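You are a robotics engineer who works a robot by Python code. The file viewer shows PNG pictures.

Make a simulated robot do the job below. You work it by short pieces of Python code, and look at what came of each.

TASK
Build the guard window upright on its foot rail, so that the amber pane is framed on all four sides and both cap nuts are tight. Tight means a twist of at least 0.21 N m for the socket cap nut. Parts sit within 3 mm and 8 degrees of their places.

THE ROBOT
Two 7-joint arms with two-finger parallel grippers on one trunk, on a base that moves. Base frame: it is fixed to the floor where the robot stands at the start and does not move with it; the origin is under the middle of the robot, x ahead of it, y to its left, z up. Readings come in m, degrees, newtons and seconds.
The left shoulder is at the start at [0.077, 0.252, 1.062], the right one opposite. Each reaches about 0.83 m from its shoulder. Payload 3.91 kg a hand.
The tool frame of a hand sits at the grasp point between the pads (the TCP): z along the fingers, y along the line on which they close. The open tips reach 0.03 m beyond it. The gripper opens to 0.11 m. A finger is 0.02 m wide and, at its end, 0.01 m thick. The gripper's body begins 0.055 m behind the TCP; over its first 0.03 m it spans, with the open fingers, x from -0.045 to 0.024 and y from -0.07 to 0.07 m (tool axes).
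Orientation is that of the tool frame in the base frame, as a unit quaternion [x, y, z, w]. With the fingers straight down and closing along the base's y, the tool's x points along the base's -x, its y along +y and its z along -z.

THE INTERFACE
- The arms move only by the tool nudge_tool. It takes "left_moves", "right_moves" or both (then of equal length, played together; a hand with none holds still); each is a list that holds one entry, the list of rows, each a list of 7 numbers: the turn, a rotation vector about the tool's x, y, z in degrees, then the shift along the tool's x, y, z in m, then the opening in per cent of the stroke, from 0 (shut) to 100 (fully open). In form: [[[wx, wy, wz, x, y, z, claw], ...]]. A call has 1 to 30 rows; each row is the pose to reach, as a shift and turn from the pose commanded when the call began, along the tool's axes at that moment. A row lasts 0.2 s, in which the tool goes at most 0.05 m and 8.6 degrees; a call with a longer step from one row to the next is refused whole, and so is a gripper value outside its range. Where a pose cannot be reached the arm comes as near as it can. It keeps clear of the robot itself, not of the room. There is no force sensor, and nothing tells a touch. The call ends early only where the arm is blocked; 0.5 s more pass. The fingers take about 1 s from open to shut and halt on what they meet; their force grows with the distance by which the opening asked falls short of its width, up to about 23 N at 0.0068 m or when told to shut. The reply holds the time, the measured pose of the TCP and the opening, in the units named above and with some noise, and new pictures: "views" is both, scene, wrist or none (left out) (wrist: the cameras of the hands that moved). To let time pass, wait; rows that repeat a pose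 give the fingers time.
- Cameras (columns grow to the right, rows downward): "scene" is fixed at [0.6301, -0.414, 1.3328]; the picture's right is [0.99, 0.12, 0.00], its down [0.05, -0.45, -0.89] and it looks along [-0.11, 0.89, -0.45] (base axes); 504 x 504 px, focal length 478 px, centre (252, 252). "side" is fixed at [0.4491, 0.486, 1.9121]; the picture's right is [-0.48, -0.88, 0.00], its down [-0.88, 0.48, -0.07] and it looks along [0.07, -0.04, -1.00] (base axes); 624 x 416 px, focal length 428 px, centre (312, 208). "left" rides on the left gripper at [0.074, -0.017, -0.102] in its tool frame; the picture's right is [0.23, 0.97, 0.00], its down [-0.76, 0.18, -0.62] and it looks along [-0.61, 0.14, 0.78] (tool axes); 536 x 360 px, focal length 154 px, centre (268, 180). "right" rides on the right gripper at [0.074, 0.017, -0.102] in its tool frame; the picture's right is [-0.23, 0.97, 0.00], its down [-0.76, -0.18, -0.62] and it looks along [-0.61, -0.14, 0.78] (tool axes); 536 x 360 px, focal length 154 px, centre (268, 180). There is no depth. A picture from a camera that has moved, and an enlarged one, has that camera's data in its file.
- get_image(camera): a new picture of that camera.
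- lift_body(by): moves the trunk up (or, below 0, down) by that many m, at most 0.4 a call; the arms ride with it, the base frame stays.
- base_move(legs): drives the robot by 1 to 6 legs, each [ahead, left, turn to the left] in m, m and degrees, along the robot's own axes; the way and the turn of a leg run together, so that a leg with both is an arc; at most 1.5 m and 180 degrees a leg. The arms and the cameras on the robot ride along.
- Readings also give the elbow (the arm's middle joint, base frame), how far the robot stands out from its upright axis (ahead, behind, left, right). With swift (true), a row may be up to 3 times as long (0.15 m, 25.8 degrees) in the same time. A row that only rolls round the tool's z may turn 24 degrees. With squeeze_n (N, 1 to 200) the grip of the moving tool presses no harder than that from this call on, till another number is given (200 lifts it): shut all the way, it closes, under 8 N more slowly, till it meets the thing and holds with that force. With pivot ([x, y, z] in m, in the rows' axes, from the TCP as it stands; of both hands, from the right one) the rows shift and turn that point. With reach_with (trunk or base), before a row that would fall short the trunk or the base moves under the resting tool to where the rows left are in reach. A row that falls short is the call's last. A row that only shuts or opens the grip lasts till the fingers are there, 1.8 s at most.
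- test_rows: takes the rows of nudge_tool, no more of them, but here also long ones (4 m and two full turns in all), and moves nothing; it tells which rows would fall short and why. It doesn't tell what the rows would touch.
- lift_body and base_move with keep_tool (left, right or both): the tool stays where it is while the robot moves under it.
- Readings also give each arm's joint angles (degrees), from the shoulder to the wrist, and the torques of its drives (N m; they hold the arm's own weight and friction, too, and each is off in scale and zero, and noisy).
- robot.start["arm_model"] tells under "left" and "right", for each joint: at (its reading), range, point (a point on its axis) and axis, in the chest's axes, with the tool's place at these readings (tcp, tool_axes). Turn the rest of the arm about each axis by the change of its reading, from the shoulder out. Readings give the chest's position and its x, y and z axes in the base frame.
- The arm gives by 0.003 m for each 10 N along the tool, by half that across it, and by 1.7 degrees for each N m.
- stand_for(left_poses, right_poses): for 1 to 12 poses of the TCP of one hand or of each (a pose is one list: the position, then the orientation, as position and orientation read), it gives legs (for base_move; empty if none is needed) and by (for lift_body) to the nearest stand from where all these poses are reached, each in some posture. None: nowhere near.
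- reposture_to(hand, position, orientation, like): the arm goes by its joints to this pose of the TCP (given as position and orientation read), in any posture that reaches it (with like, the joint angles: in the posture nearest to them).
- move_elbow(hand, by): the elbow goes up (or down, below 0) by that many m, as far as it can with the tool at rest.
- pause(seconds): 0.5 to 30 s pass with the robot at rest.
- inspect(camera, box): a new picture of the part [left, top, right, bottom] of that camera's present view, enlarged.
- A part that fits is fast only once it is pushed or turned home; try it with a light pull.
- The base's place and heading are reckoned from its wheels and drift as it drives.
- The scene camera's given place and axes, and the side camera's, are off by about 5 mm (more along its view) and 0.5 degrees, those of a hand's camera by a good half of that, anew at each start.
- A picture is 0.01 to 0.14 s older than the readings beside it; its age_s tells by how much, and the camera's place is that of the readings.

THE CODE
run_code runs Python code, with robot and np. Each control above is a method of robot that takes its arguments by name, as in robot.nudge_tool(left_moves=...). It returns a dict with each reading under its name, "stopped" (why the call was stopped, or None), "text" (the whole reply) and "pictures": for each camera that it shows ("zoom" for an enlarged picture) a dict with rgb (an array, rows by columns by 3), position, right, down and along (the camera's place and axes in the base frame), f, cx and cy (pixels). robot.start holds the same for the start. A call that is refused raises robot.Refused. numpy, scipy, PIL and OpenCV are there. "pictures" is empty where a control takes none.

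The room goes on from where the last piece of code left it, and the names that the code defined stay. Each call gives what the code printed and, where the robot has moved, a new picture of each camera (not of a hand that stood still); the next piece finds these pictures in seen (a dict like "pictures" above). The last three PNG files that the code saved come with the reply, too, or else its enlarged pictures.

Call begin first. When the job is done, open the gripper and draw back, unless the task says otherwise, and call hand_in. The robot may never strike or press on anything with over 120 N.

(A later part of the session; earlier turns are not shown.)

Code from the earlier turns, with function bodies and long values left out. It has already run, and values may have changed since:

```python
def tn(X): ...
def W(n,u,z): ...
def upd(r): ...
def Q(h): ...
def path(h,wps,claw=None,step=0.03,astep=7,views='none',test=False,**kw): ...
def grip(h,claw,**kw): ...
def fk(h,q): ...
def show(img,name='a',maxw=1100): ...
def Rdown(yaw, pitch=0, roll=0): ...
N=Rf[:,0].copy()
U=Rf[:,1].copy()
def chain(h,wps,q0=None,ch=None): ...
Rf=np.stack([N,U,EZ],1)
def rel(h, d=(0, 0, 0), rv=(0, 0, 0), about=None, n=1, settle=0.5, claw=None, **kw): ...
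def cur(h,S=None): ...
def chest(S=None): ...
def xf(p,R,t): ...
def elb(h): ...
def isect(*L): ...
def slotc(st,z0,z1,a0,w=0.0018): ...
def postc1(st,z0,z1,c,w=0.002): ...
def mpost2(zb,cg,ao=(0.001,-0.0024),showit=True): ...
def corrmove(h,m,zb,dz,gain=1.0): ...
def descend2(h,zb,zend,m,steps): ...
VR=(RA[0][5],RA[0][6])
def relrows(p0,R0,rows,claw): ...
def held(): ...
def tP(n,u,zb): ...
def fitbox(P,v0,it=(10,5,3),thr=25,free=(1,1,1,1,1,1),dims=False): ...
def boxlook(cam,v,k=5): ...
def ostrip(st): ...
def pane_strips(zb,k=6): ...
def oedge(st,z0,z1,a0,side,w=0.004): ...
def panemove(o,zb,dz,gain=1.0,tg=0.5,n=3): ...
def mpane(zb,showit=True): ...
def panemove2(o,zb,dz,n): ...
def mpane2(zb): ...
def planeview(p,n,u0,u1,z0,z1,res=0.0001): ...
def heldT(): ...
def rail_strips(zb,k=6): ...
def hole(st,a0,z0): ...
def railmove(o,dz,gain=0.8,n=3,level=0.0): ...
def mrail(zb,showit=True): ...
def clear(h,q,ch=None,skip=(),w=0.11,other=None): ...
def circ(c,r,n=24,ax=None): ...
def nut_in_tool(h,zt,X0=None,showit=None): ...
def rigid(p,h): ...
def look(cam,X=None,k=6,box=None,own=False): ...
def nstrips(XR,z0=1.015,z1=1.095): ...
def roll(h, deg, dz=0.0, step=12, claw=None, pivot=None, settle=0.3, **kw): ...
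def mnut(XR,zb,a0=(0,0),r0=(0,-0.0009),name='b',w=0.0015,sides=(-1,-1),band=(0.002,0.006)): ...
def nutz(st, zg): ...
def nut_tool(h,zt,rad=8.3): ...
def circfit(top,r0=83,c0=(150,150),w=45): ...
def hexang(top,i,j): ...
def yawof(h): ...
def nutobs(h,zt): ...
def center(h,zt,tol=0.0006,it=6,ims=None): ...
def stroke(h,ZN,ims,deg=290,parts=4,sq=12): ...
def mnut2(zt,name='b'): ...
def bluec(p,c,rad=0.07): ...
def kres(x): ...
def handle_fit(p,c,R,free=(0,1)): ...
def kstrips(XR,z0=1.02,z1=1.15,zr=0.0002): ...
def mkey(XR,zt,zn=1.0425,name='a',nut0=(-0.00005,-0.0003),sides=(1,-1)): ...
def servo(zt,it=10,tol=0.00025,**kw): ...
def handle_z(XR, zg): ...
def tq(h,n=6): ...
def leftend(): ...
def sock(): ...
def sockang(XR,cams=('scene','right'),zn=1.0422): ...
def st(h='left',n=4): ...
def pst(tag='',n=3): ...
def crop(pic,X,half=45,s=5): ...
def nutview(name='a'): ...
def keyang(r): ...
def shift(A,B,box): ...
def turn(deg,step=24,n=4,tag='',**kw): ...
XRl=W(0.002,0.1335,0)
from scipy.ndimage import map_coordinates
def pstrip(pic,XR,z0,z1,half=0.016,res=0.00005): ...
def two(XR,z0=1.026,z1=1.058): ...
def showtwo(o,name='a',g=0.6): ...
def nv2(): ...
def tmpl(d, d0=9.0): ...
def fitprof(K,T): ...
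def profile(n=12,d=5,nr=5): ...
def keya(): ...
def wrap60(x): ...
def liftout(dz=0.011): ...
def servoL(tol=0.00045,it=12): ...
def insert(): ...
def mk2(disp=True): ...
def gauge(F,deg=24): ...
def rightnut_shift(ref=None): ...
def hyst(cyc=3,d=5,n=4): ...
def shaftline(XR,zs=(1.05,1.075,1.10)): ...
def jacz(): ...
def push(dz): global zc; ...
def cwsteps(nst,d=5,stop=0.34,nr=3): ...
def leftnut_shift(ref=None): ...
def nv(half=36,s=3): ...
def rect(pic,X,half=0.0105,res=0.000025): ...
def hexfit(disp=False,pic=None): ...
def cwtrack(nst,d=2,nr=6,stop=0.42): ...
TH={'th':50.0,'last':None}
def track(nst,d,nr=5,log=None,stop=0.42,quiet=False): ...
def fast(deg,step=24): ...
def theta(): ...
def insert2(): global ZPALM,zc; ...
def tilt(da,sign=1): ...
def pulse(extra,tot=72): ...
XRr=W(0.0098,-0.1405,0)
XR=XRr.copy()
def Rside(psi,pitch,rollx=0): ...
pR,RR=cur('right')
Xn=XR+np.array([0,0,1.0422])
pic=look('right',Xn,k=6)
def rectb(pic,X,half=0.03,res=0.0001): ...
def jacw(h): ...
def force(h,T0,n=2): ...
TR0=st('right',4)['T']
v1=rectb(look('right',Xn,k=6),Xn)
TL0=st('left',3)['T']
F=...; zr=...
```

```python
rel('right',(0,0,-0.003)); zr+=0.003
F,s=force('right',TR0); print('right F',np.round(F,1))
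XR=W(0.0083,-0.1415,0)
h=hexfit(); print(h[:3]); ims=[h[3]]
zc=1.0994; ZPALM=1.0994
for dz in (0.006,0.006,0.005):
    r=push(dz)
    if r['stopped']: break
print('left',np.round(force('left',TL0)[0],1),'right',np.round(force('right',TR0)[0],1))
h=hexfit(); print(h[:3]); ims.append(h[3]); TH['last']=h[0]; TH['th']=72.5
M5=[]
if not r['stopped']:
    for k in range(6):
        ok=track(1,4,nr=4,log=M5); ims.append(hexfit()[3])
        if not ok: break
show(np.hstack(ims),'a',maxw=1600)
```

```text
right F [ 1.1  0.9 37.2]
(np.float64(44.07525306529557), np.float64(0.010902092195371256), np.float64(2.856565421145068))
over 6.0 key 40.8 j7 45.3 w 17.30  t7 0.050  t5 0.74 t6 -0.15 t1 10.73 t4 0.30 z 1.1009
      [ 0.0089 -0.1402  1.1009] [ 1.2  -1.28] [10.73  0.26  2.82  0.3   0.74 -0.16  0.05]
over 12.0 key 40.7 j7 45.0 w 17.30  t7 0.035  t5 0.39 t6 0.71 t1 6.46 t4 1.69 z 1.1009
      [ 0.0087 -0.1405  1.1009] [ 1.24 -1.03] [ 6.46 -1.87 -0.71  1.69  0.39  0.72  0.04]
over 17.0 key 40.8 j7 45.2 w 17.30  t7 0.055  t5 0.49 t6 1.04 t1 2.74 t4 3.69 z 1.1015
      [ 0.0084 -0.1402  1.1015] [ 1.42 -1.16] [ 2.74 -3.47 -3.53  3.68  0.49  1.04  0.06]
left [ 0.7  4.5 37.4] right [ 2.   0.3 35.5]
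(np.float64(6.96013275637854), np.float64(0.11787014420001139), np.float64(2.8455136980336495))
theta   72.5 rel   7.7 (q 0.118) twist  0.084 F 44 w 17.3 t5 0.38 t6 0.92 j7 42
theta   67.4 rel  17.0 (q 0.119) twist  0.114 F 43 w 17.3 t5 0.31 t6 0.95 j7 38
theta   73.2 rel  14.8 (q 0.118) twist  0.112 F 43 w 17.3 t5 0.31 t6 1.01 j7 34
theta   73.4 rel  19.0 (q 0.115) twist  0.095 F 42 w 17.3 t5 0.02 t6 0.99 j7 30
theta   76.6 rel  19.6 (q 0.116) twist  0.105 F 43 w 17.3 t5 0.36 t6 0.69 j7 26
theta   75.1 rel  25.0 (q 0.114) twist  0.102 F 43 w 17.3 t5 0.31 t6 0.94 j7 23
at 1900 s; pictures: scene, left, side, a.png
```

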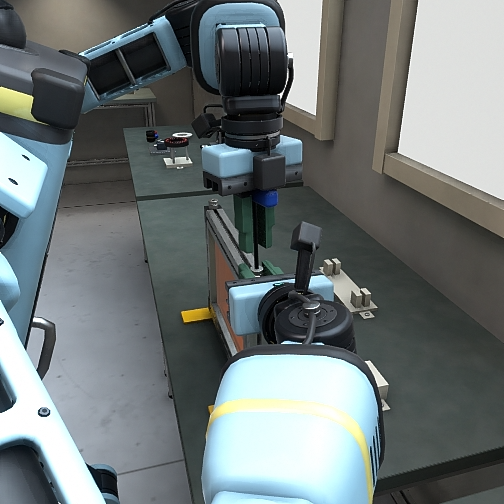

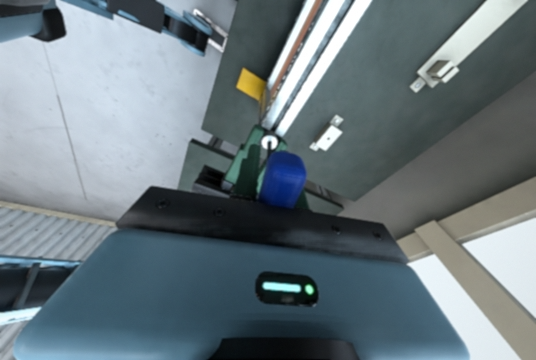

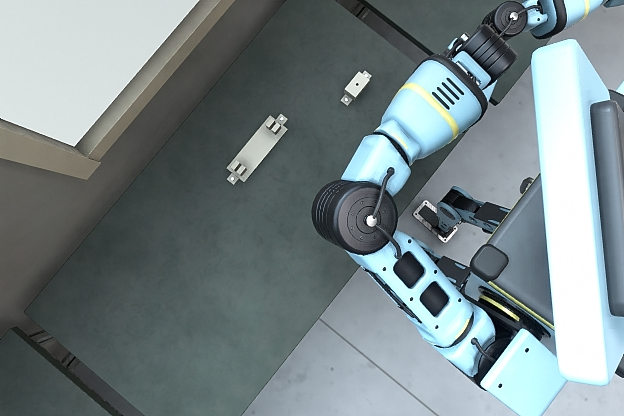

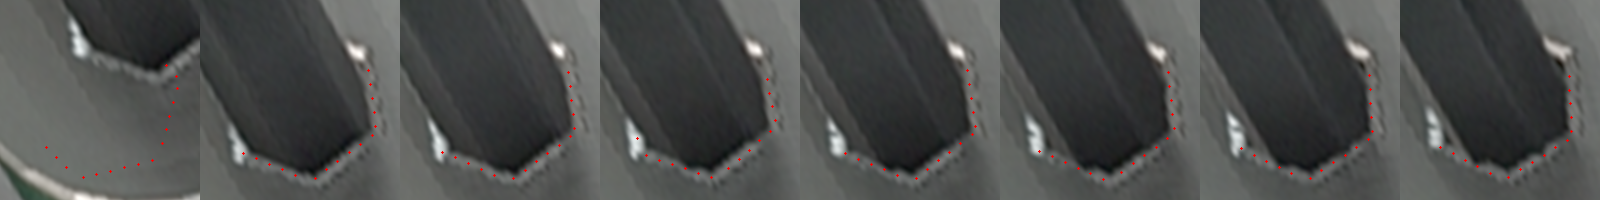

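```python
def series(d,n=10):
    r=upd(robot.nudge_tool(left_moves=[[[0,0,d,0,0,0,0]]])); out=[-(r['left_joint torques'][6]-0.022)]
    for i in range(n):
        r=upd(robot.pause(seconds=0.5)); out.append(-(r['left_joint torques'][6]-0.022))
    print('step',d,np.round(out,2),r['stopped'])
series(-6,6); theta(); series(-6,6); theta(); series(-6,6); theta(); series(-6,6); theta(); series(4,8); theta()
print('left',np.round(force('left',TL0)[0],1),'right',np.round(force('right',TR0)[0],1))
show(look('scene',XR+np.array([0,0,1.11]),k=3)['rgb'],'b'); show(rectb(look('right',Xn,k=6),Xn),'a')
```

```text
step -6 [-0.14 -0.09 -0.02 -0.05 -0.01  0.01  0.  ] None
theta 74.6 rel 20.0 q 0.116
step -6 [-0.19 -0.09 -0.1  -0.1  -0.02 -0.07 -0.01] None
theta 74.6 rel 14.0 q 0.118
step -6 [-0.17 -0.11 -0.02 -0.06  0.02  0.01 -0.01] None
theta 70.0 rel 12.6 q 0.117
step -6 [-0.07 -0.1  -0.03  0.03 -0.05 -0.09 -0.03] None
theta 73.9 rel 2.9 q 0.119
step 4 [0.28 0.19 0.08 0.08 0.08 0.08 0.06 0.07 0.07] None
theta 75.2 rel 5.1 q 0.118
left [ 0.4  2.7 36.4] right [ 1.4 -0.6 35.8]
at 1921 s; pictures: scene, left, side, b.png, a.png
```

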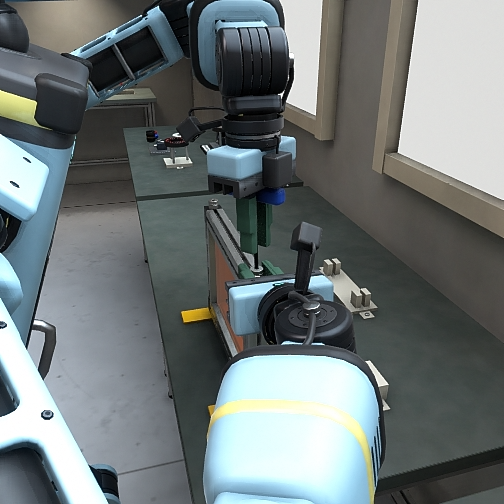

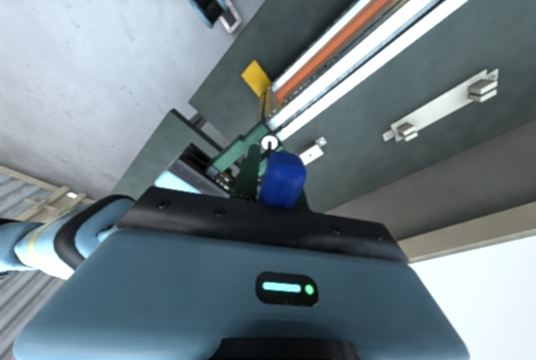

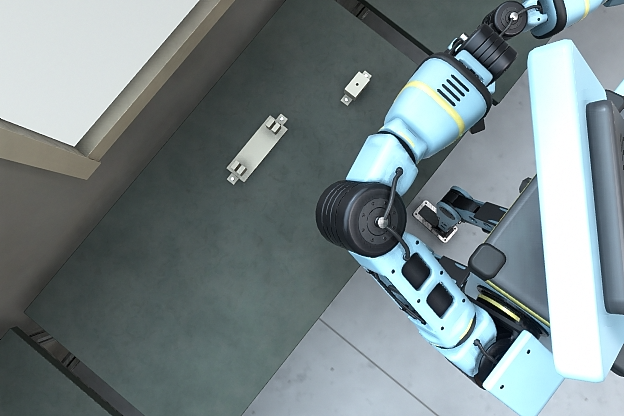

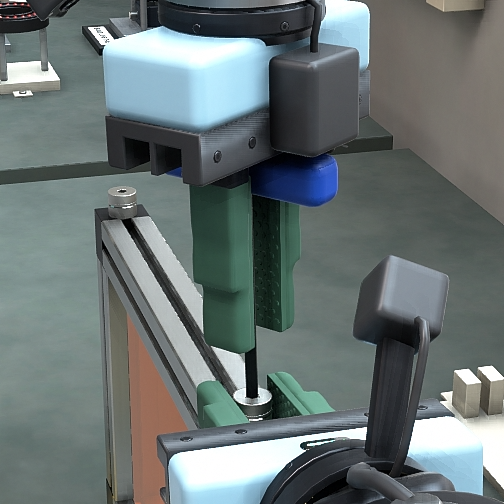

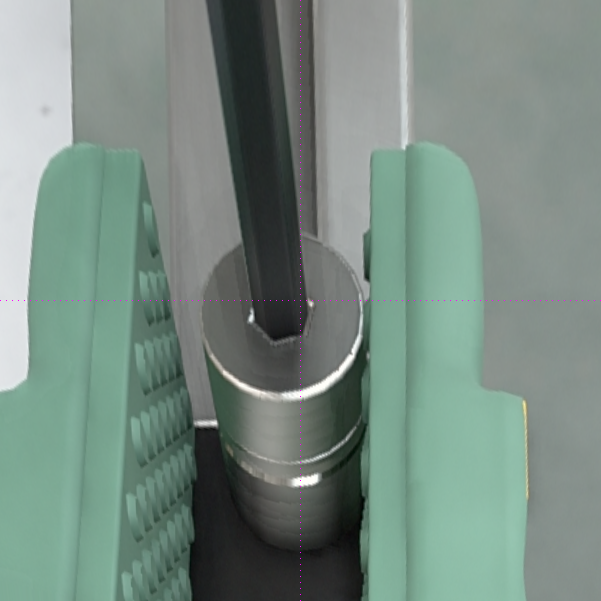

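```python
series(-6,0); series(-6,0); theta()
r=push(0.002)
print('left',np.round(force('left',TL0)[0],1),'right',np.round(force('right',TR0)[0],1), yawof('left'))
if not r['stopped']:
    r=upd(robot.nudge_tool(left_moves=[[[0,0,a,0,0,0,0] for a in (10,34,58)]])); print(r['stopped'],r['left_joint torques'][6])
    upd(robot.pause(seconds=0.5)); h=theta(); h=theta()
print('left',np.round(force('left',TL0)[0],1),'right',np.round(force('right',TR0)[0],1), yawof('left'))
show(rectb(look('right',Xn,k=6),Xn),'a'); show(h[3],'b')
```

```text
step -6 [-0.24] None
step -6 [-0.16] None
theta 74.5 rel -5.6 q 0.119
over 19.0 key 48.5 j7 52.4 w 17.30  t7 0.110  t5 0.48 t6 0.58 t1 1.90 t4 4.09 z 1.1000
      [ 0.0069 -0.1414  1.1   ] [ 1.18 -1.14] [ 1.9  -3.37 -4.32  4.1   0.48  0.58  0.11]
left [ 0.4  2.  39.6] right [ 2.2  0.8 35. ] 138.54311010954635
None -0.17
theta 83.2 rel -17.1 q 0.119
theta 83.1 rel -17.1 q 0.119
left [ 1.3  5.4 40.8] right [ 1.6  0.9 35.1] 81.39686933078443
at 1929 s; pictures: scene, left, side, a.png, b.png
```

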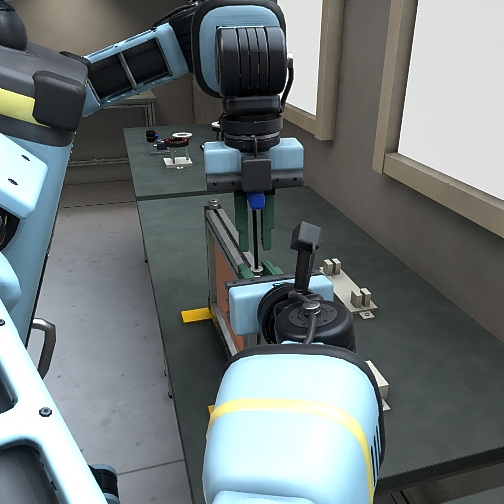

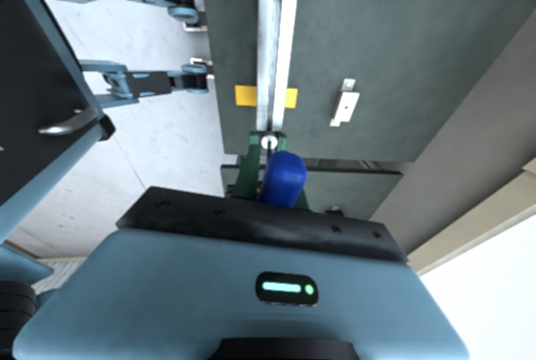

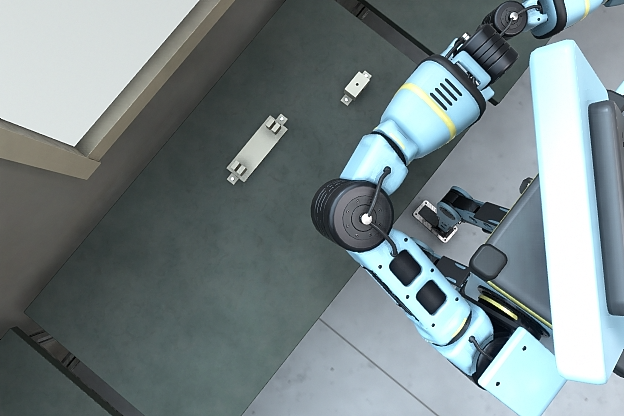

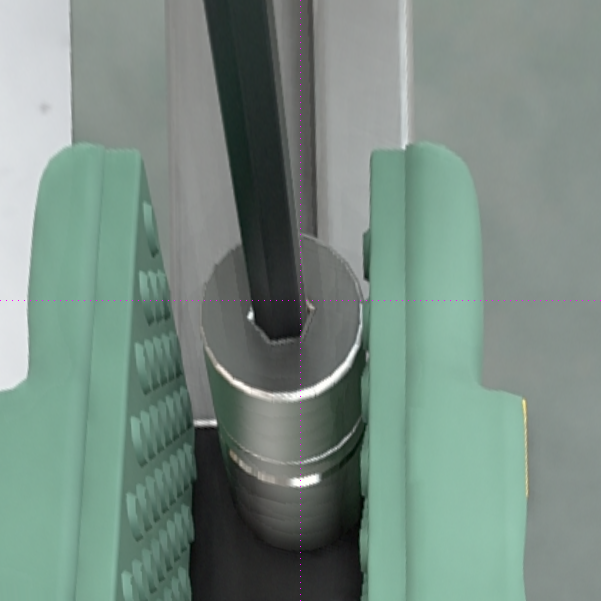

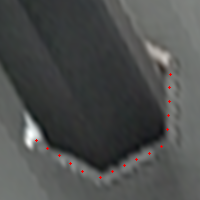

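```python
for dz in (-0.007,-0.007): push(dz)
turn(-51,step=8,n=1); h=theta()
for i in range(2):
    r=rel('right',(0,0,-0.002)); zr+=0.002
    print('right',np.round(force('right',TR0)[0],1),np.round(tn(cur('right')[0]),4))
for dz in (0.006,0.005,0.0045):
    r=push(dz)
    if r['stopped']: break
print('left',np.round(force('left',TL0)[0],1),'right',np.round(force('right',TR0)[0],1), yawof('left'))
show(rectb(look('right',Xn,k=6),Xn),'a')
```

```text
over 12.0 key 51.2 j7 -2.4 w 17.30  t7 -0.080  t5 -0.04 t6 0.84 t1 6.52 t4 1.06 z 1.1010
      [ 0.0072 -0.1412  1.101 ] [ 1.08 -0.97] [ 6.52 -1.8  -0.85  1.06 -0.04  0.84 -0.08]
over 5.0 key 51.1 j7 -2.4 w 17.30  t7 0.040  t5 0.40 t6 0.40 t1 12.19 t4 -0.95 z 1.1010
      [ 0.0072 -0.1412  1.101 ] [ 1.08 -0.97] [12.19  0.24  4.52 -0.96  0.4   0.4   0.04]
 imm w 17.3 t  0.07 key 41.7 j7 45.5 w 17.30  t7 0.090  t5 0.59 t6 0.40 t1 11.48 t4 -0.87 z 1.0996
theta 79.8 rel -4.0 q 0.119
right [-0.3  1.6 41.7] [ 0.0081 -0.1613  1.0396]
right [-0.4 -0.2 47.3] [ 0.0081 -0.1613  1.0394]
over 11.0 key 41.8 j7 45.4 w 17.30  t7 0.090  t5 0.17 t6 0.45 t1 7.97 t4 0.55 z 1.0996
      [ 0.0075 -0.1403  1.0996] [ 0.86 -1.17] [ 7.98 -0.81  0.46  0.55  0.17  0.44  0.09]
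over 16.0 key 41.8 j7 45.8 w 17.30  t7 0.065  t5 0.69 t6 1.08 t1 3.17 t4 3.39 z 1.1002
      [ 0.007  -0.1405  1.0996] [ 1.18 -1.11] [ 3.17 -3.1  -2.78  3.39  0.7   1.08  0.06]
over 20.5 key 41.9 j7 45.9 w 17.30  t7 0.065  t5 0.74 t6 0.70 t1 0.49 t4 5.28 z 1.1001
      [ 0.0081 -0.1408  1.1002] [ 1.24 -1.43] [ 0.5  -4.16 -5.6   5.28  0.74  0.7   0.06]
left [ 1.8  2.4 43.8] right [ 0.2  0.1 48.3] 131.8872991242954
at 1947 s; pictures: scene, left, side, a.png
```

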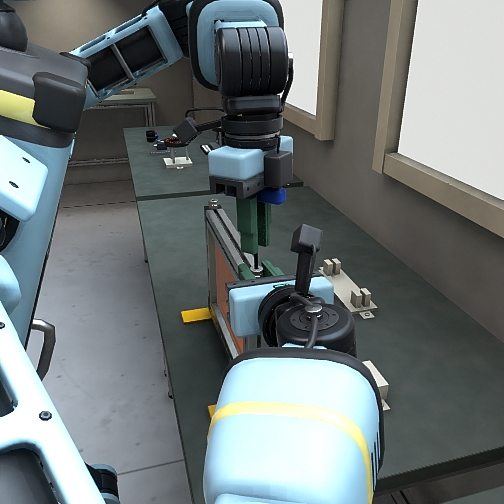

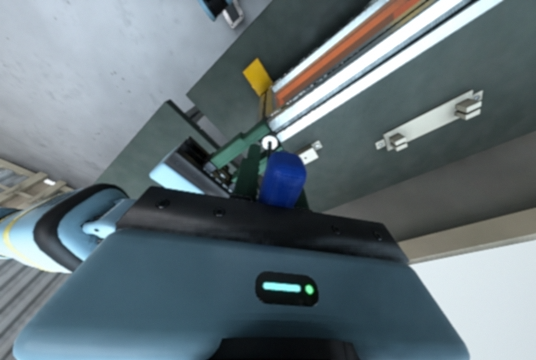

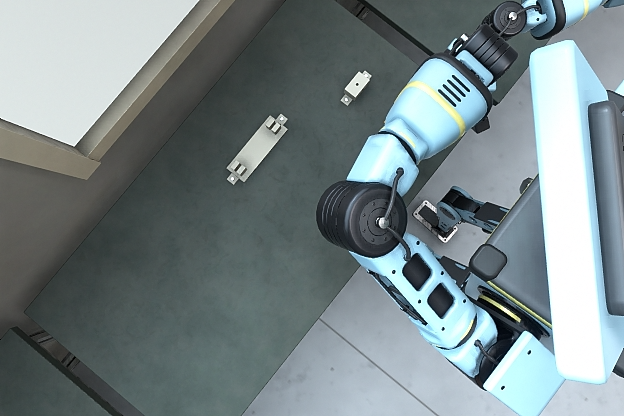

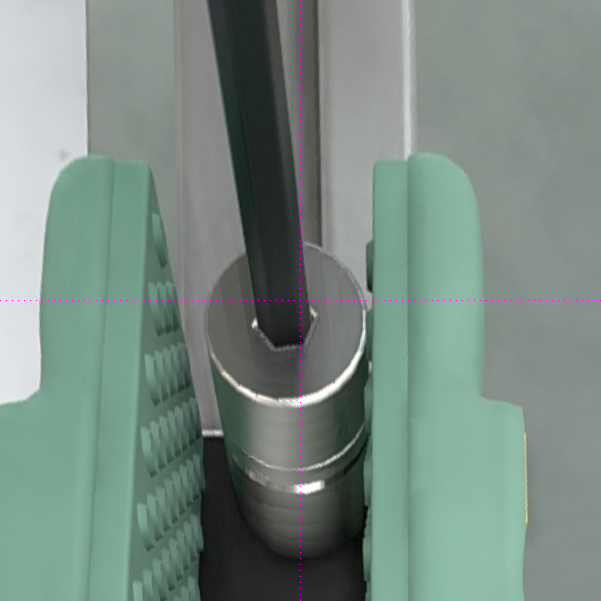

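```python
r=upd(robot.nudge_tool(left_moves=[[[0,0,a,0,0,0,0] for a in (10,34,58)]])); print(r['stopped'],r['left_joint torques'][6])
upd(robot.pause(seconds=0.5)); h=theta()
if not r['stopped']:
    for dz in (-0.007,-0.007): push(dz)
h=theta()
print('left',np.round(force('left',TL0)[0],1),'right',np.round(force('right',TR0)[0],1), yawof('left'))
show(rectb(look('right',Xn,k=6),Xn),'a'); show(h[3],'b')
```

```text
None -0.24
theta 84.5 rel -11.3 q 0.119
over 13.5 key 44.2 j7 -9.1 w 17.30  t7 -0.095  t5 0.71 t6 0.67 t1 5.89 t4 2.09 z 1.0999
      [ 0.0073 -0.1391  1.0999] [ 1.47 -1.45] [ 5.89 -2.04 -0.82  2.09  0.71  0.67 -0.1 ]
over 6.5 key 43.8 j7 -9.2 w 17.30  t7 0.060  t5 0.59 t6 0.39 t1 10.74 t4 -0.36 z 1.1000
      [ 0.0072 -0.1391  1.1   ] [ 1.27 -1.3 ] [10.74 -0.44  3.22 -0.36  0.59  0.38  0.06]
theta 86.4 rel -12.8 q 0.119
left [ 2.1  1.6 12.8] right [ 0.5  1.1 49. ] 73.83930460134329
at 1955 s; pictures: scene, left, side, a.png, b.png
```

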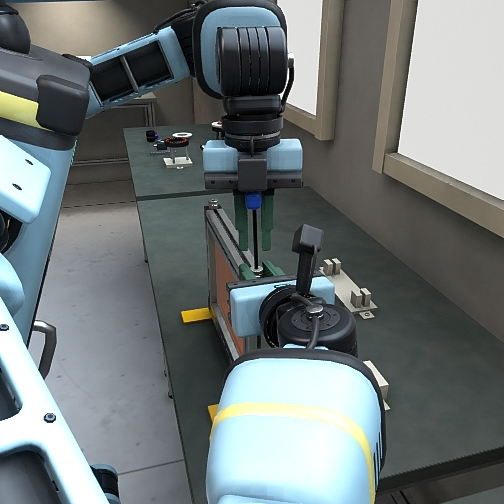

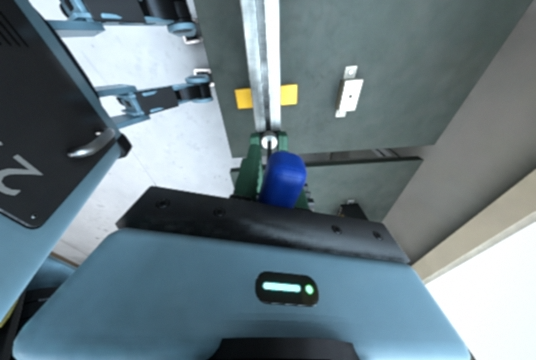

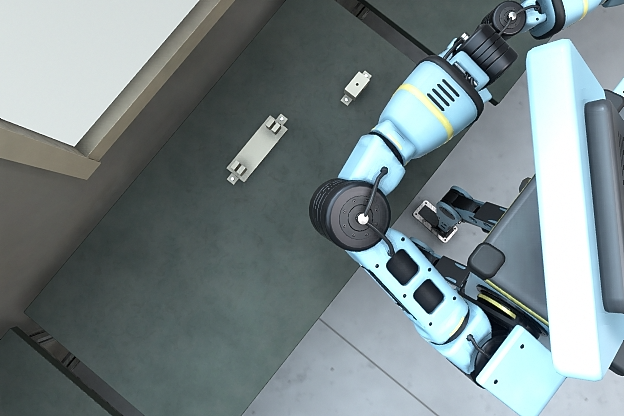

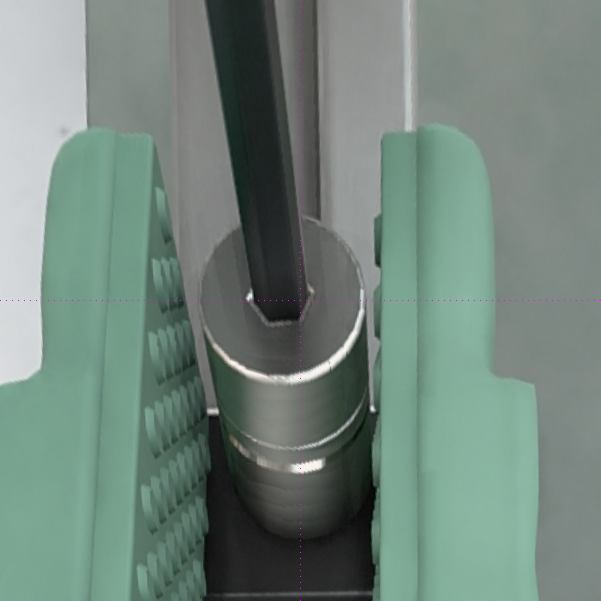

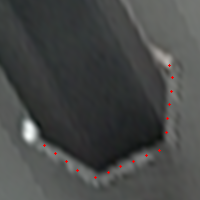

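```python
turn(12,step=6,n=1); h=theta()
push(-0.005)
for i in range(4):
    rel('right',(0,0,0.006),n=2); print(np.round(force('right',TR0,1)[0],1),np.round(tn(cur('right')[0]),4))
grip('right',27)
rel('right',(0,-0.03,0.006),n=3); 
push(-0.0015); liftout(0.012)
path('right',[(W(0.0098,-0.25,1.06),Rside(90,10))],claw=27,step=0.02); upd(robot.pause(seconds=0.5))
print(tn(cur('left')[0]),keya()); print(sockang(XRr)[0])
show(look('right',XRr+np.array([0,0,1.035]),k=5)['rgb'],'a')
```

```text
imm w 17.3 t -0.16 key 32.0 j7 -20.8 w 17.30  t7 -0.100  t5 0.14 t6 0.59 t1 10.48 t4 -0.38 z 1.1000
theta 84.6 rel 0.9 q 0.116
over 1.5 key 31.8 j7 -20.9 w 17.30  t7 -0.020  t5 0.18 t6 0.32 t1 13.93 t4 -1.52 z 1.1000
      [ 0.0076 -0.139   1.1   ] [ 1.05 -1.21] [13.93  0.85  6.18 -1.52  0.18  0.32 -0.02]
[-1.   0.3 33.4] [ 0.0091 -0.1632  1.0402]
[ 1.3  2.7 18.7] [ 0.0092 -0.162   1.0411]
[-0.4 -1.9  3. ] [ 0.0099 -0.1612  1.0406]
[-0.4 -1.4 -0.1] [ 0.0116 -0.1621  1.0467]
over 0.0 key 31.8 j7 -21.1 w 17.30  t7 0.015  t5 -0.27 t6 0.23 t1 14.98 t4 -2.43 z 1.1008
      [ 0.0077 -0.1402  1.1009] [ 0.58 -1.25] [14.98  1.37  6.62 -2.43 -0.26  0.24  0.02]
[ 0.0079 -0.1401  1.1114] 31.843891357134183
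[np.float64(32.0), np.float64(31.0)]
at 1974 s; pictures: scene, right, left, side, a.png
```

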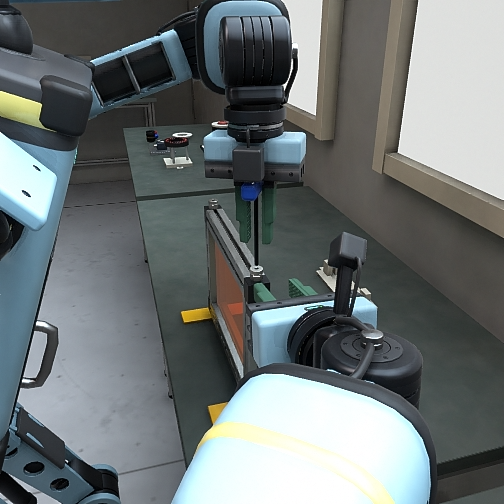

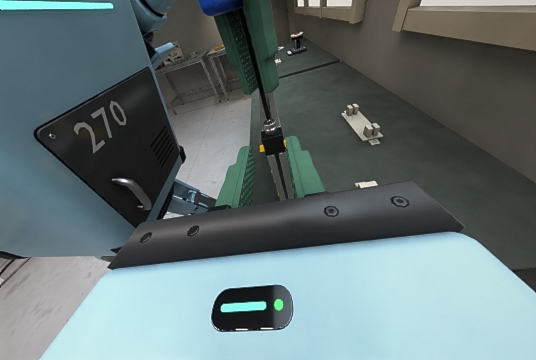

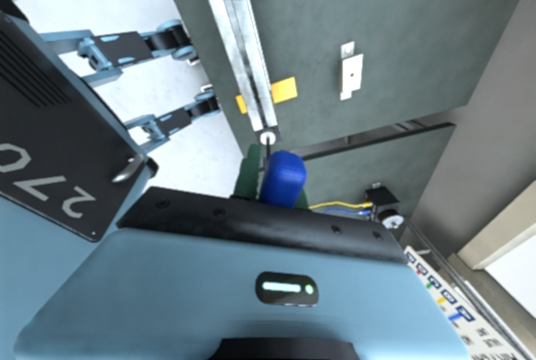

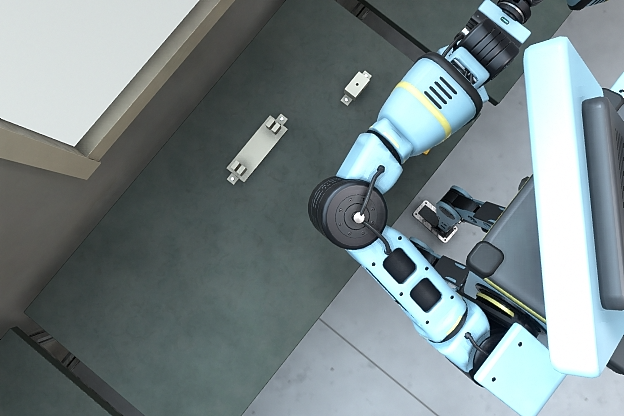

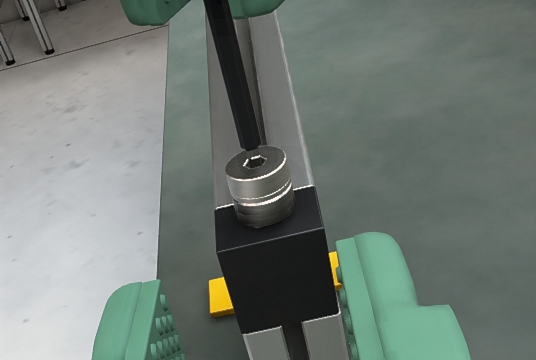

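```python
rel('left',(0,0,0.025),n=2)
path('right',[(W(0.08,-0.27,1.07),Rside(90,10)),(W(0.15,-0.27,1.075),Rside(82,11,-12)),(W(0.165,-0.2,1.07),VR[1])],claw=100)
print(Q('right'),elb('right'))
wps=[(W(0.004,0.0,1.14),Rdown(-75)),(W(0.004,0.1315,1.135),Rdown(-27))]
chain('left',wps); print(path('left',wps,test=True))
path('left',wps,claw=0); upd(robot.pause(seconds=0.5))
XR=XRl.copy()
p=tn(cur('left')[0]); rel('left',(0,0,1.112-p[2]),n=3)
print(tn(cur('left')[0]),keya(),elb('left'))
off=mk2()
```

```text
right err [-0.0006 -0.0014 -0.0014] [-0.1882 -0.1302 -0.2288]
[  82.2   45.6  -58.8   84.7  -35.5   73.9 -106. ] [-0.0569 -0.5243  1.0799]
[139.  24. -92. 117. 117. -87.  15.] minmargin 27 err 0.0000 elb [-0.02  0.31  1.33] wr [ 0.   -0.    1.33]
[142.  48. -97. 127. 116. -90.  50.] minmargin 17 err 0.0000 elb [-0.09  0.42  1.31] wr [0.   0.13 1.33]
every row is in reach
left err [0.0028 0.0012 0.0028] [ 0.      0.     -0.0304]
[0.0047 0.1318 1.1106] 2.855154508673195 [-0.0952  0.424   1.316 ]
nut 3.05(0.93) key 3.73(5.3) | nut 0.82(0.66) key 1.73(5.5) | off [0.77 0.49]
at 1983 s; pictures: scene, right, left, side, a.png
```

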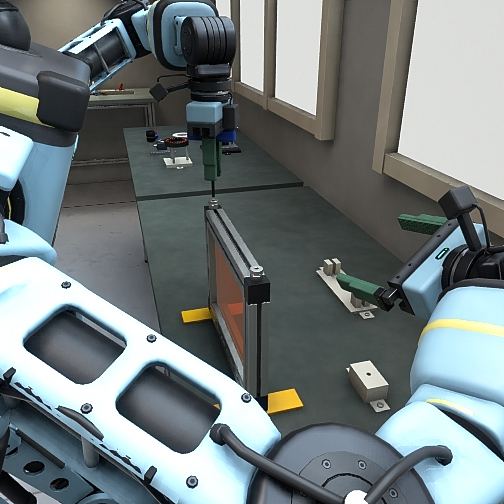

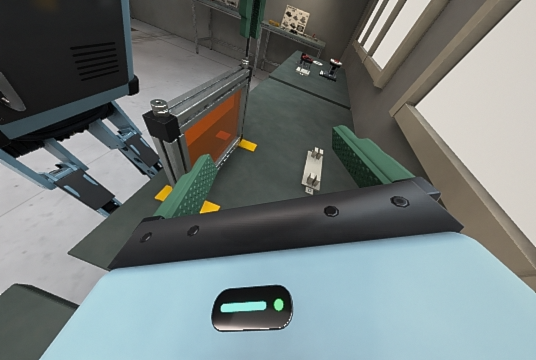

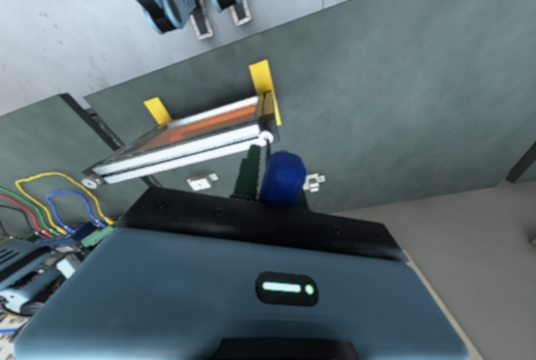

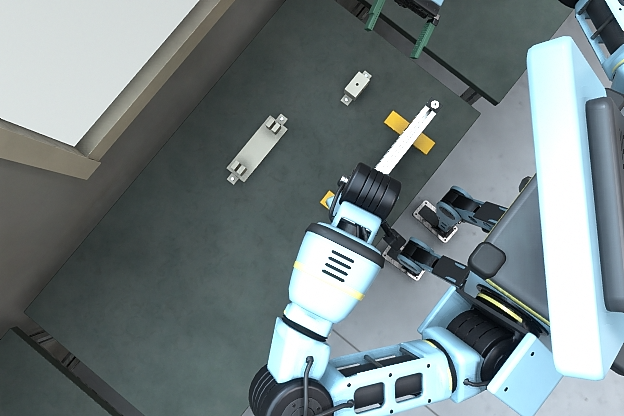

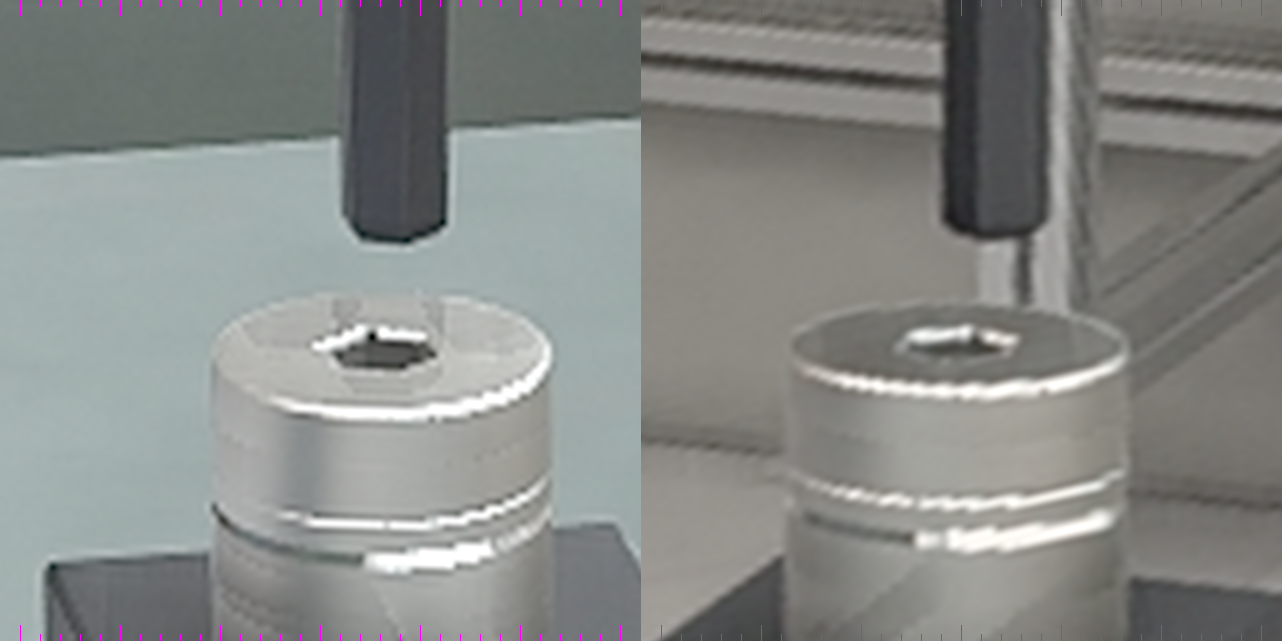

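```python
o0=two(XR); NUT0=[(381.5-320)/20.,(959-641-320)/20.]
off=servoL(tol=0.0005,it=8)
showtwo(two(XR))
```

```text
nut 3.08(1.00) key 3.73(5.3) | nut -0.10(1.00) key 1.70(5.4) | off [1.05 2.23]
nut 3.08(1.00) key 3.60(5.5) | nut -0.15(0.98) key 1.18(5.5) | off [0.81 1.56]
nut 3.08(0.99) key 2.58(5.3) | nut -0.15(0.99) key -0.30(5.3) | off [-0.4   0.61]
nut 3.08(0.99) key 3.55(5.4) | nut -0.10(0.99) key 0.65(5.6) | off [0.58 0.57]
nut 3.08(0.99) key 3.55(5.4) | nut -0.15(0.99) key 0.62(5.5) | off [0.59 0.61]
nut 3.08(0.99) key 3.55(5.4) | nut -0.10(1.00) key 0.03(5.3) | off [ 0.37 -0.61]
nut 3.08(0.99) key 2.62(5.3) | nut -0.20(0.98) key -0.20(5.4) | off [-0.32  0.8 ]
nut 3.08(0.99) key 2.62(5.3) | nut -0.10(0.99) key -0.25(5.4) | off [-0.37  0.52]
nut 3.08(0.99) key 2.62(5.3) | nut -0.10(0.99) key -0.23(5.3) | off [-0.36  0.57]
at 1991 s; pictures: scene, side, a.png
```

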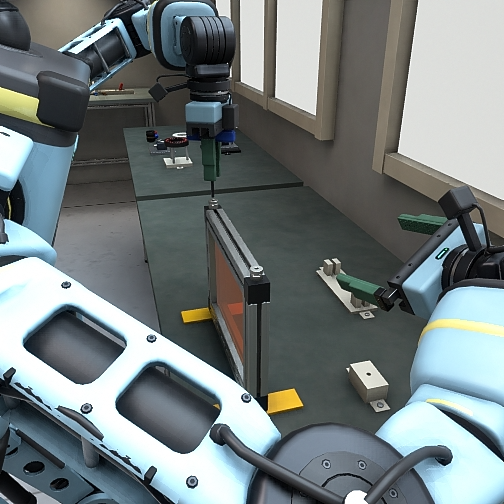

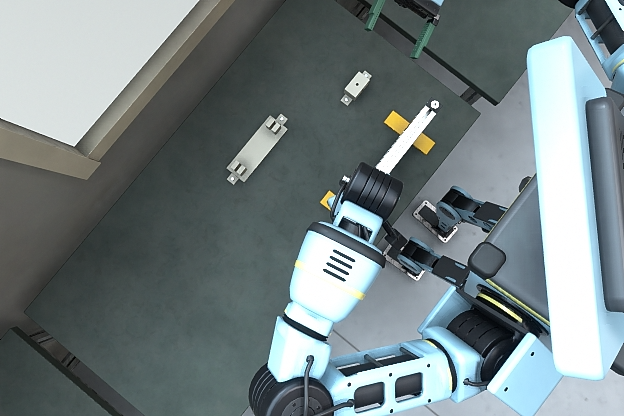

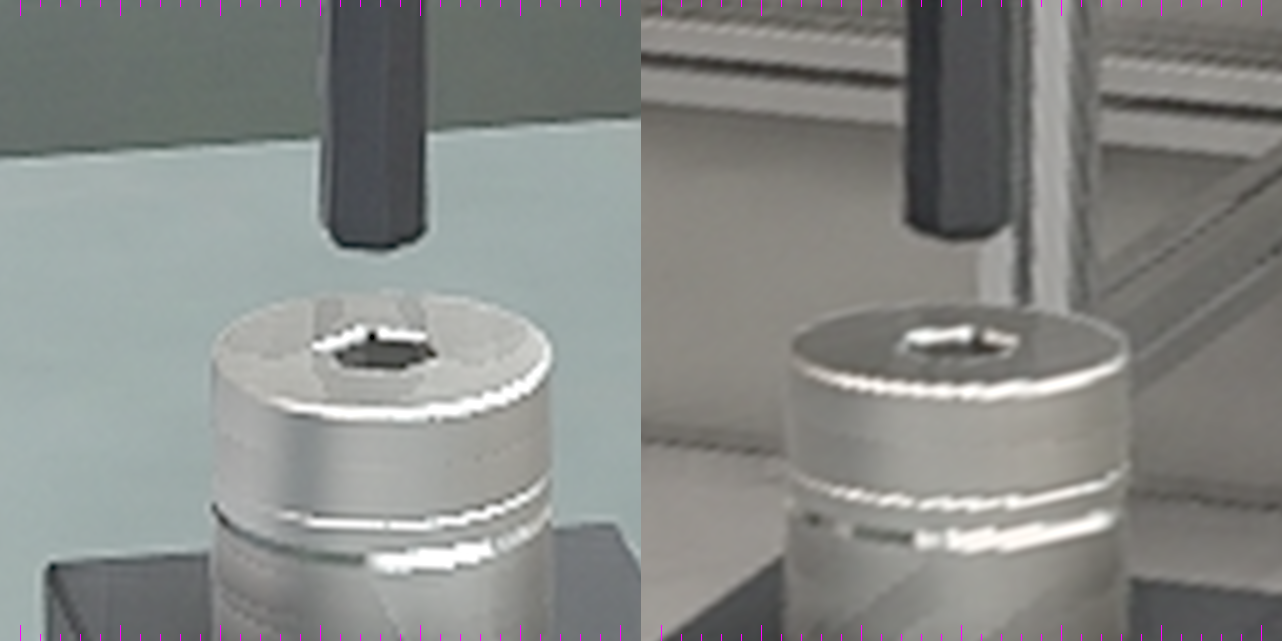

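```python
TL0=st('left',4)['T']
T10,z=insert2()
XRl=W(0.0042,0.129,0); XR=XRl.copy()
print(tn(cur('left')[0]))
Rp=Rside(60,35)
tipP=W(0.0053,0.129-0.055,1.027)
# lower front edge of closed fingers is at TCP+0.03*z-0.01*x
TCPp=tipP-0.03*Rp[:,2]+0.01*Rp[:,0]; print(tn(TCPp))
wpsR=[(W(0.15,-0.15,1.12),Rside(70,22,-12)),(W(0.09,-0.04,1.12),Rside(62,32)),(TCPp+np.array([0,0,0.03])-0.02*Rp[:,2],Rp),(TCPp+np.array([0,0,0.008]),Rp)]
chain('right',wpsR); print(path('right',wpsR,test=True))
```

```text
cmd 1.1101 z 1.1094 [ 0.14 -0.08 -0.17  0.1  -0.   -0.02 -0.01]
cmd 1.1081 z 1.1071 [ 0.1  -0.15  0.02  0.1   0.02  0.    0.  ]
cmd 1.1061 z 1.1045 [-0.03  0.24 -0.33  0.28 -0.13  0.01  0.02]
cmd 1.1041 z 1.1035 [ 0.36  0.02 -0.2  -0.18 -0.25  0.05  0.  ]
cmd 1.1031 z 1.1017 [-0.02 -0.16 -0.31  0.09 -0.07 -0.01 -0.02]
cmd 1.1021 z 1.1017 [-0.71  0.13 -0.43  1.16  0.55 -0.33 -0.03]
[0.0041 0.1294 1.1017]
[0.0147 0.0577 1.0524]
[ 95.  42. -67.  88. -40.  73. -81.] minmargin 42 err 0.0000 elb [-0.03 -0.5   1.13] wr [ 0.21 -0.32  1.19]
[104.  30. -76.  95. -47.  66. -58.] minmargin 44 err 0.0000 elb [ 0.01 -0.44  1.16] wr [ 0.17 -0.18  1.22]
[106.  20. -83. 102. -55.  54. -48.] minmargin 42 err 0.0000 elb [ 0.03 -0.39  1.17] wr [ 0.1  -0.09  1.2 ]
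[103.  18. -85. 102. -59.  51. -48.] minmargin 41 err 0.0000 elb [ 0.03 -0.38  1.15] wr [ 0.09 -0.08  1.17]
every row is in reach
at 2006 s; pictures: scene, left, side
```

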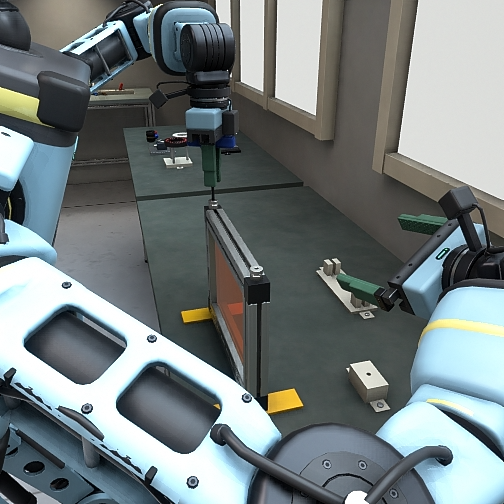

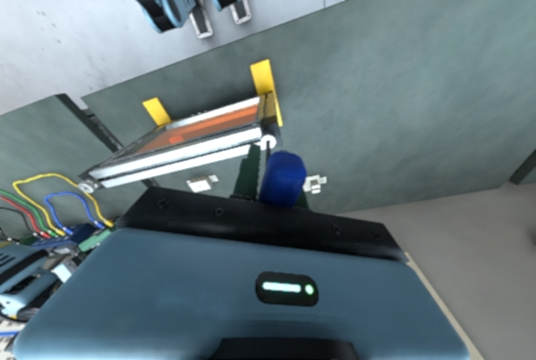

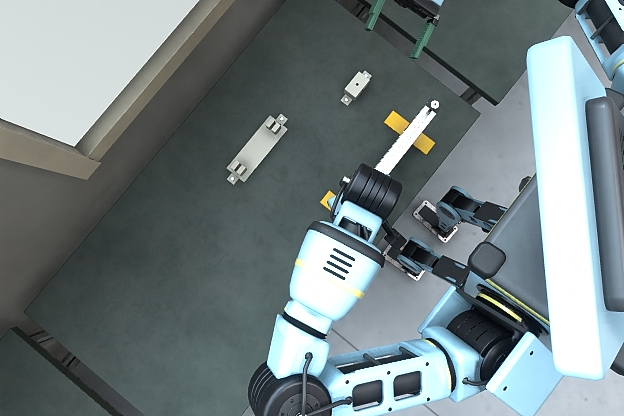

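```python
for i in range(2):
    rel('left',(0,0,-0.001)); zc-=0.001
    F,s=force('left',TL0); print(np.round(F,1),s['p'][2])
ZPALM=1.1000
grip('right',0)
path('right',wpsR[:2],claw=0); print(elb('right'),Q('right'))
path('right',wpsR[2:3],claw=0,step=0.02); upd(robot.pause(seconds=0.5)); print(elb('right'),tn(cur('right')[0]))
show(look('right',XR+np.array([0,0,1.05]),k=2)['rgb'],'a')
```

```text
[ 0.8 -0.1 -0.2] 1.0998
[0.1 0.3 3.1] 1.0998
right err [ 0.0021 -0.0006  0.0011] [-0.1182  0.0221  0.2619]
[ 0.0146 -0.4468  1.1643] [104.2  29.8 -75.5  95.2 -47.5  66.9 -58.2]
right err [-0.0016 -0.004  -0.0008] [ 0.3214  0.1351 -0.1726]
[ 0.0308 -0.3955  1.1611] [0.0203 0.0421 1.0932]
at 2016 s; pictures: scene, right, side, a.png
```

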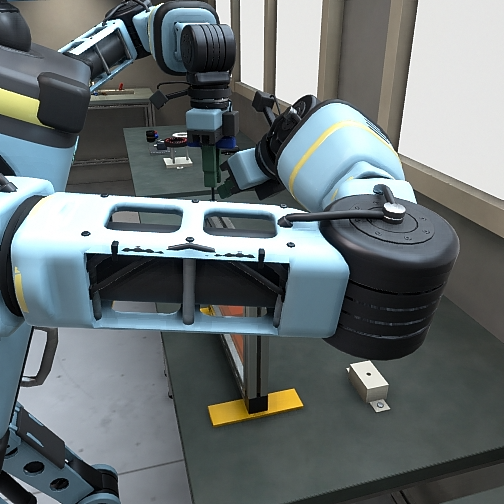

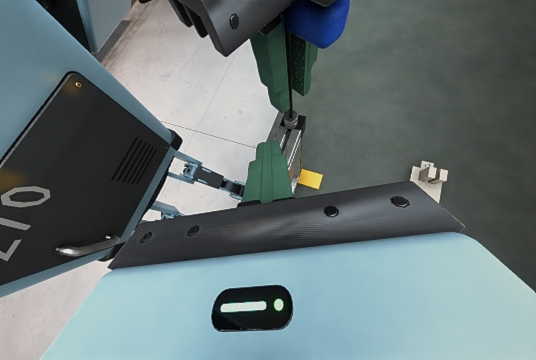

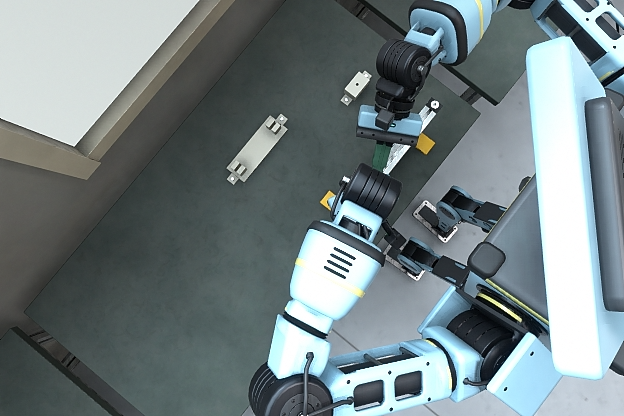

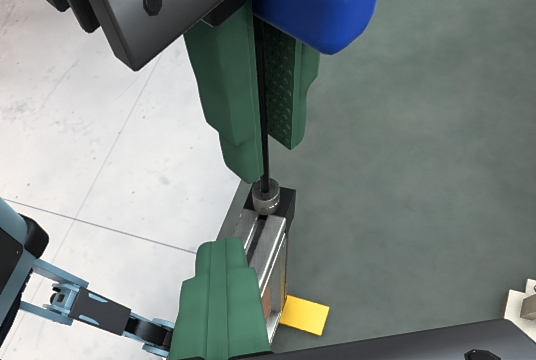

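```python
path('right',wpsR[3:],claw=0,step=0.01); upd(robot.pause(seconds=0.5))
pR,RR=cur('right'); print('tip',tn(pR+0.03*RR[:,2]-0.01*RR[:,0]))
TR0=st('right',4)['T']; TL0b=st('left',3)['T']
Xm=W(0.005,0.10,1.027)
v1=rectb(look('right',Xm,k=4),Xm,0.05,0.0002)
zr=0
for i in range(12):
    dz=0.003
    r=rel('right',(0,0,-dz)); zr+=dz
    F,s=force('right',TR0); pR,RR=cur('right')
    print('down %.1f'%(zr*1000),'tip',np.round(tn(pR+0.03*RR[:,2]-0.01*RR[:,0]),4),'F',np.round(F,1),np.round(s['T']-TR0,2),'w %.1f'%(s['w']*1000))
    if F[2]>20 or np.abs(F[:2]).max()>8: break
print('left',np.round(force('left',TL0b)[0],1))
show(np.hstack([v1,rectb(look('right',Xm,k=4),Xm,0.05,0.0002)]),'a')
```

```text
right err [ 0.0022  0.001  -0.0012] [-0.1381 -0.4122 -0.1554]
tip [0.0077 0.0741 1.0338]
down 3.0 tip [0.0085 0.0738 1.0322] F [-0.3  0.2 -0.2] [ 0.34  0.19 -0.18 -0.14  0.01 -0.04  0.01] w 0.1
down 6.0 tip [0.0067 0.074  1.0286] F [ 0.   0.2 -0.3] [ 0.48  0.05 -0.15  0.23 -0.02 -0.02 -0.01] w 0.1
down 9.0 tip [0.0067 0.0725 1.025 ] F [ 0.5 -0.6  0.2] [-0.01 -0.39 -0.16  0.16  0.06 -0.03 -0.01] w 0.1
down 12.0 tip [0.0058 0.0757 1.0264] F [-1.  -0.2  5.7] [-1.55  0.65 -2.43 -0.5  -0.68  0.46  0.  ] w 0.1
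down 15.0 tip [0.0073 0.0746 1.0251] F [-0.1 -0.3 12.2] [-3.46  0.4  -5.33 -0.66 -1.2   1.3   0.06] w 0.1
down 18.0 tip [0.0072 0.075  1.025 ] F [-0.4 -0.2 18.4] [-5.09  0.86 -8.22 -1.2  -1.8   1.94  0.06] w 0.1
down 21.0 tip [0.0074 0.0753 1.025 ] F [-0.7 -0.5 23.3] [ -6.4    1.3  -10.57  -1.44  -2.28   2.34   0.1 ] w 0.1
left [ 2.9 -0.2 -1.3]
at 2036 s; pictures: scene, right, side, a.png
```

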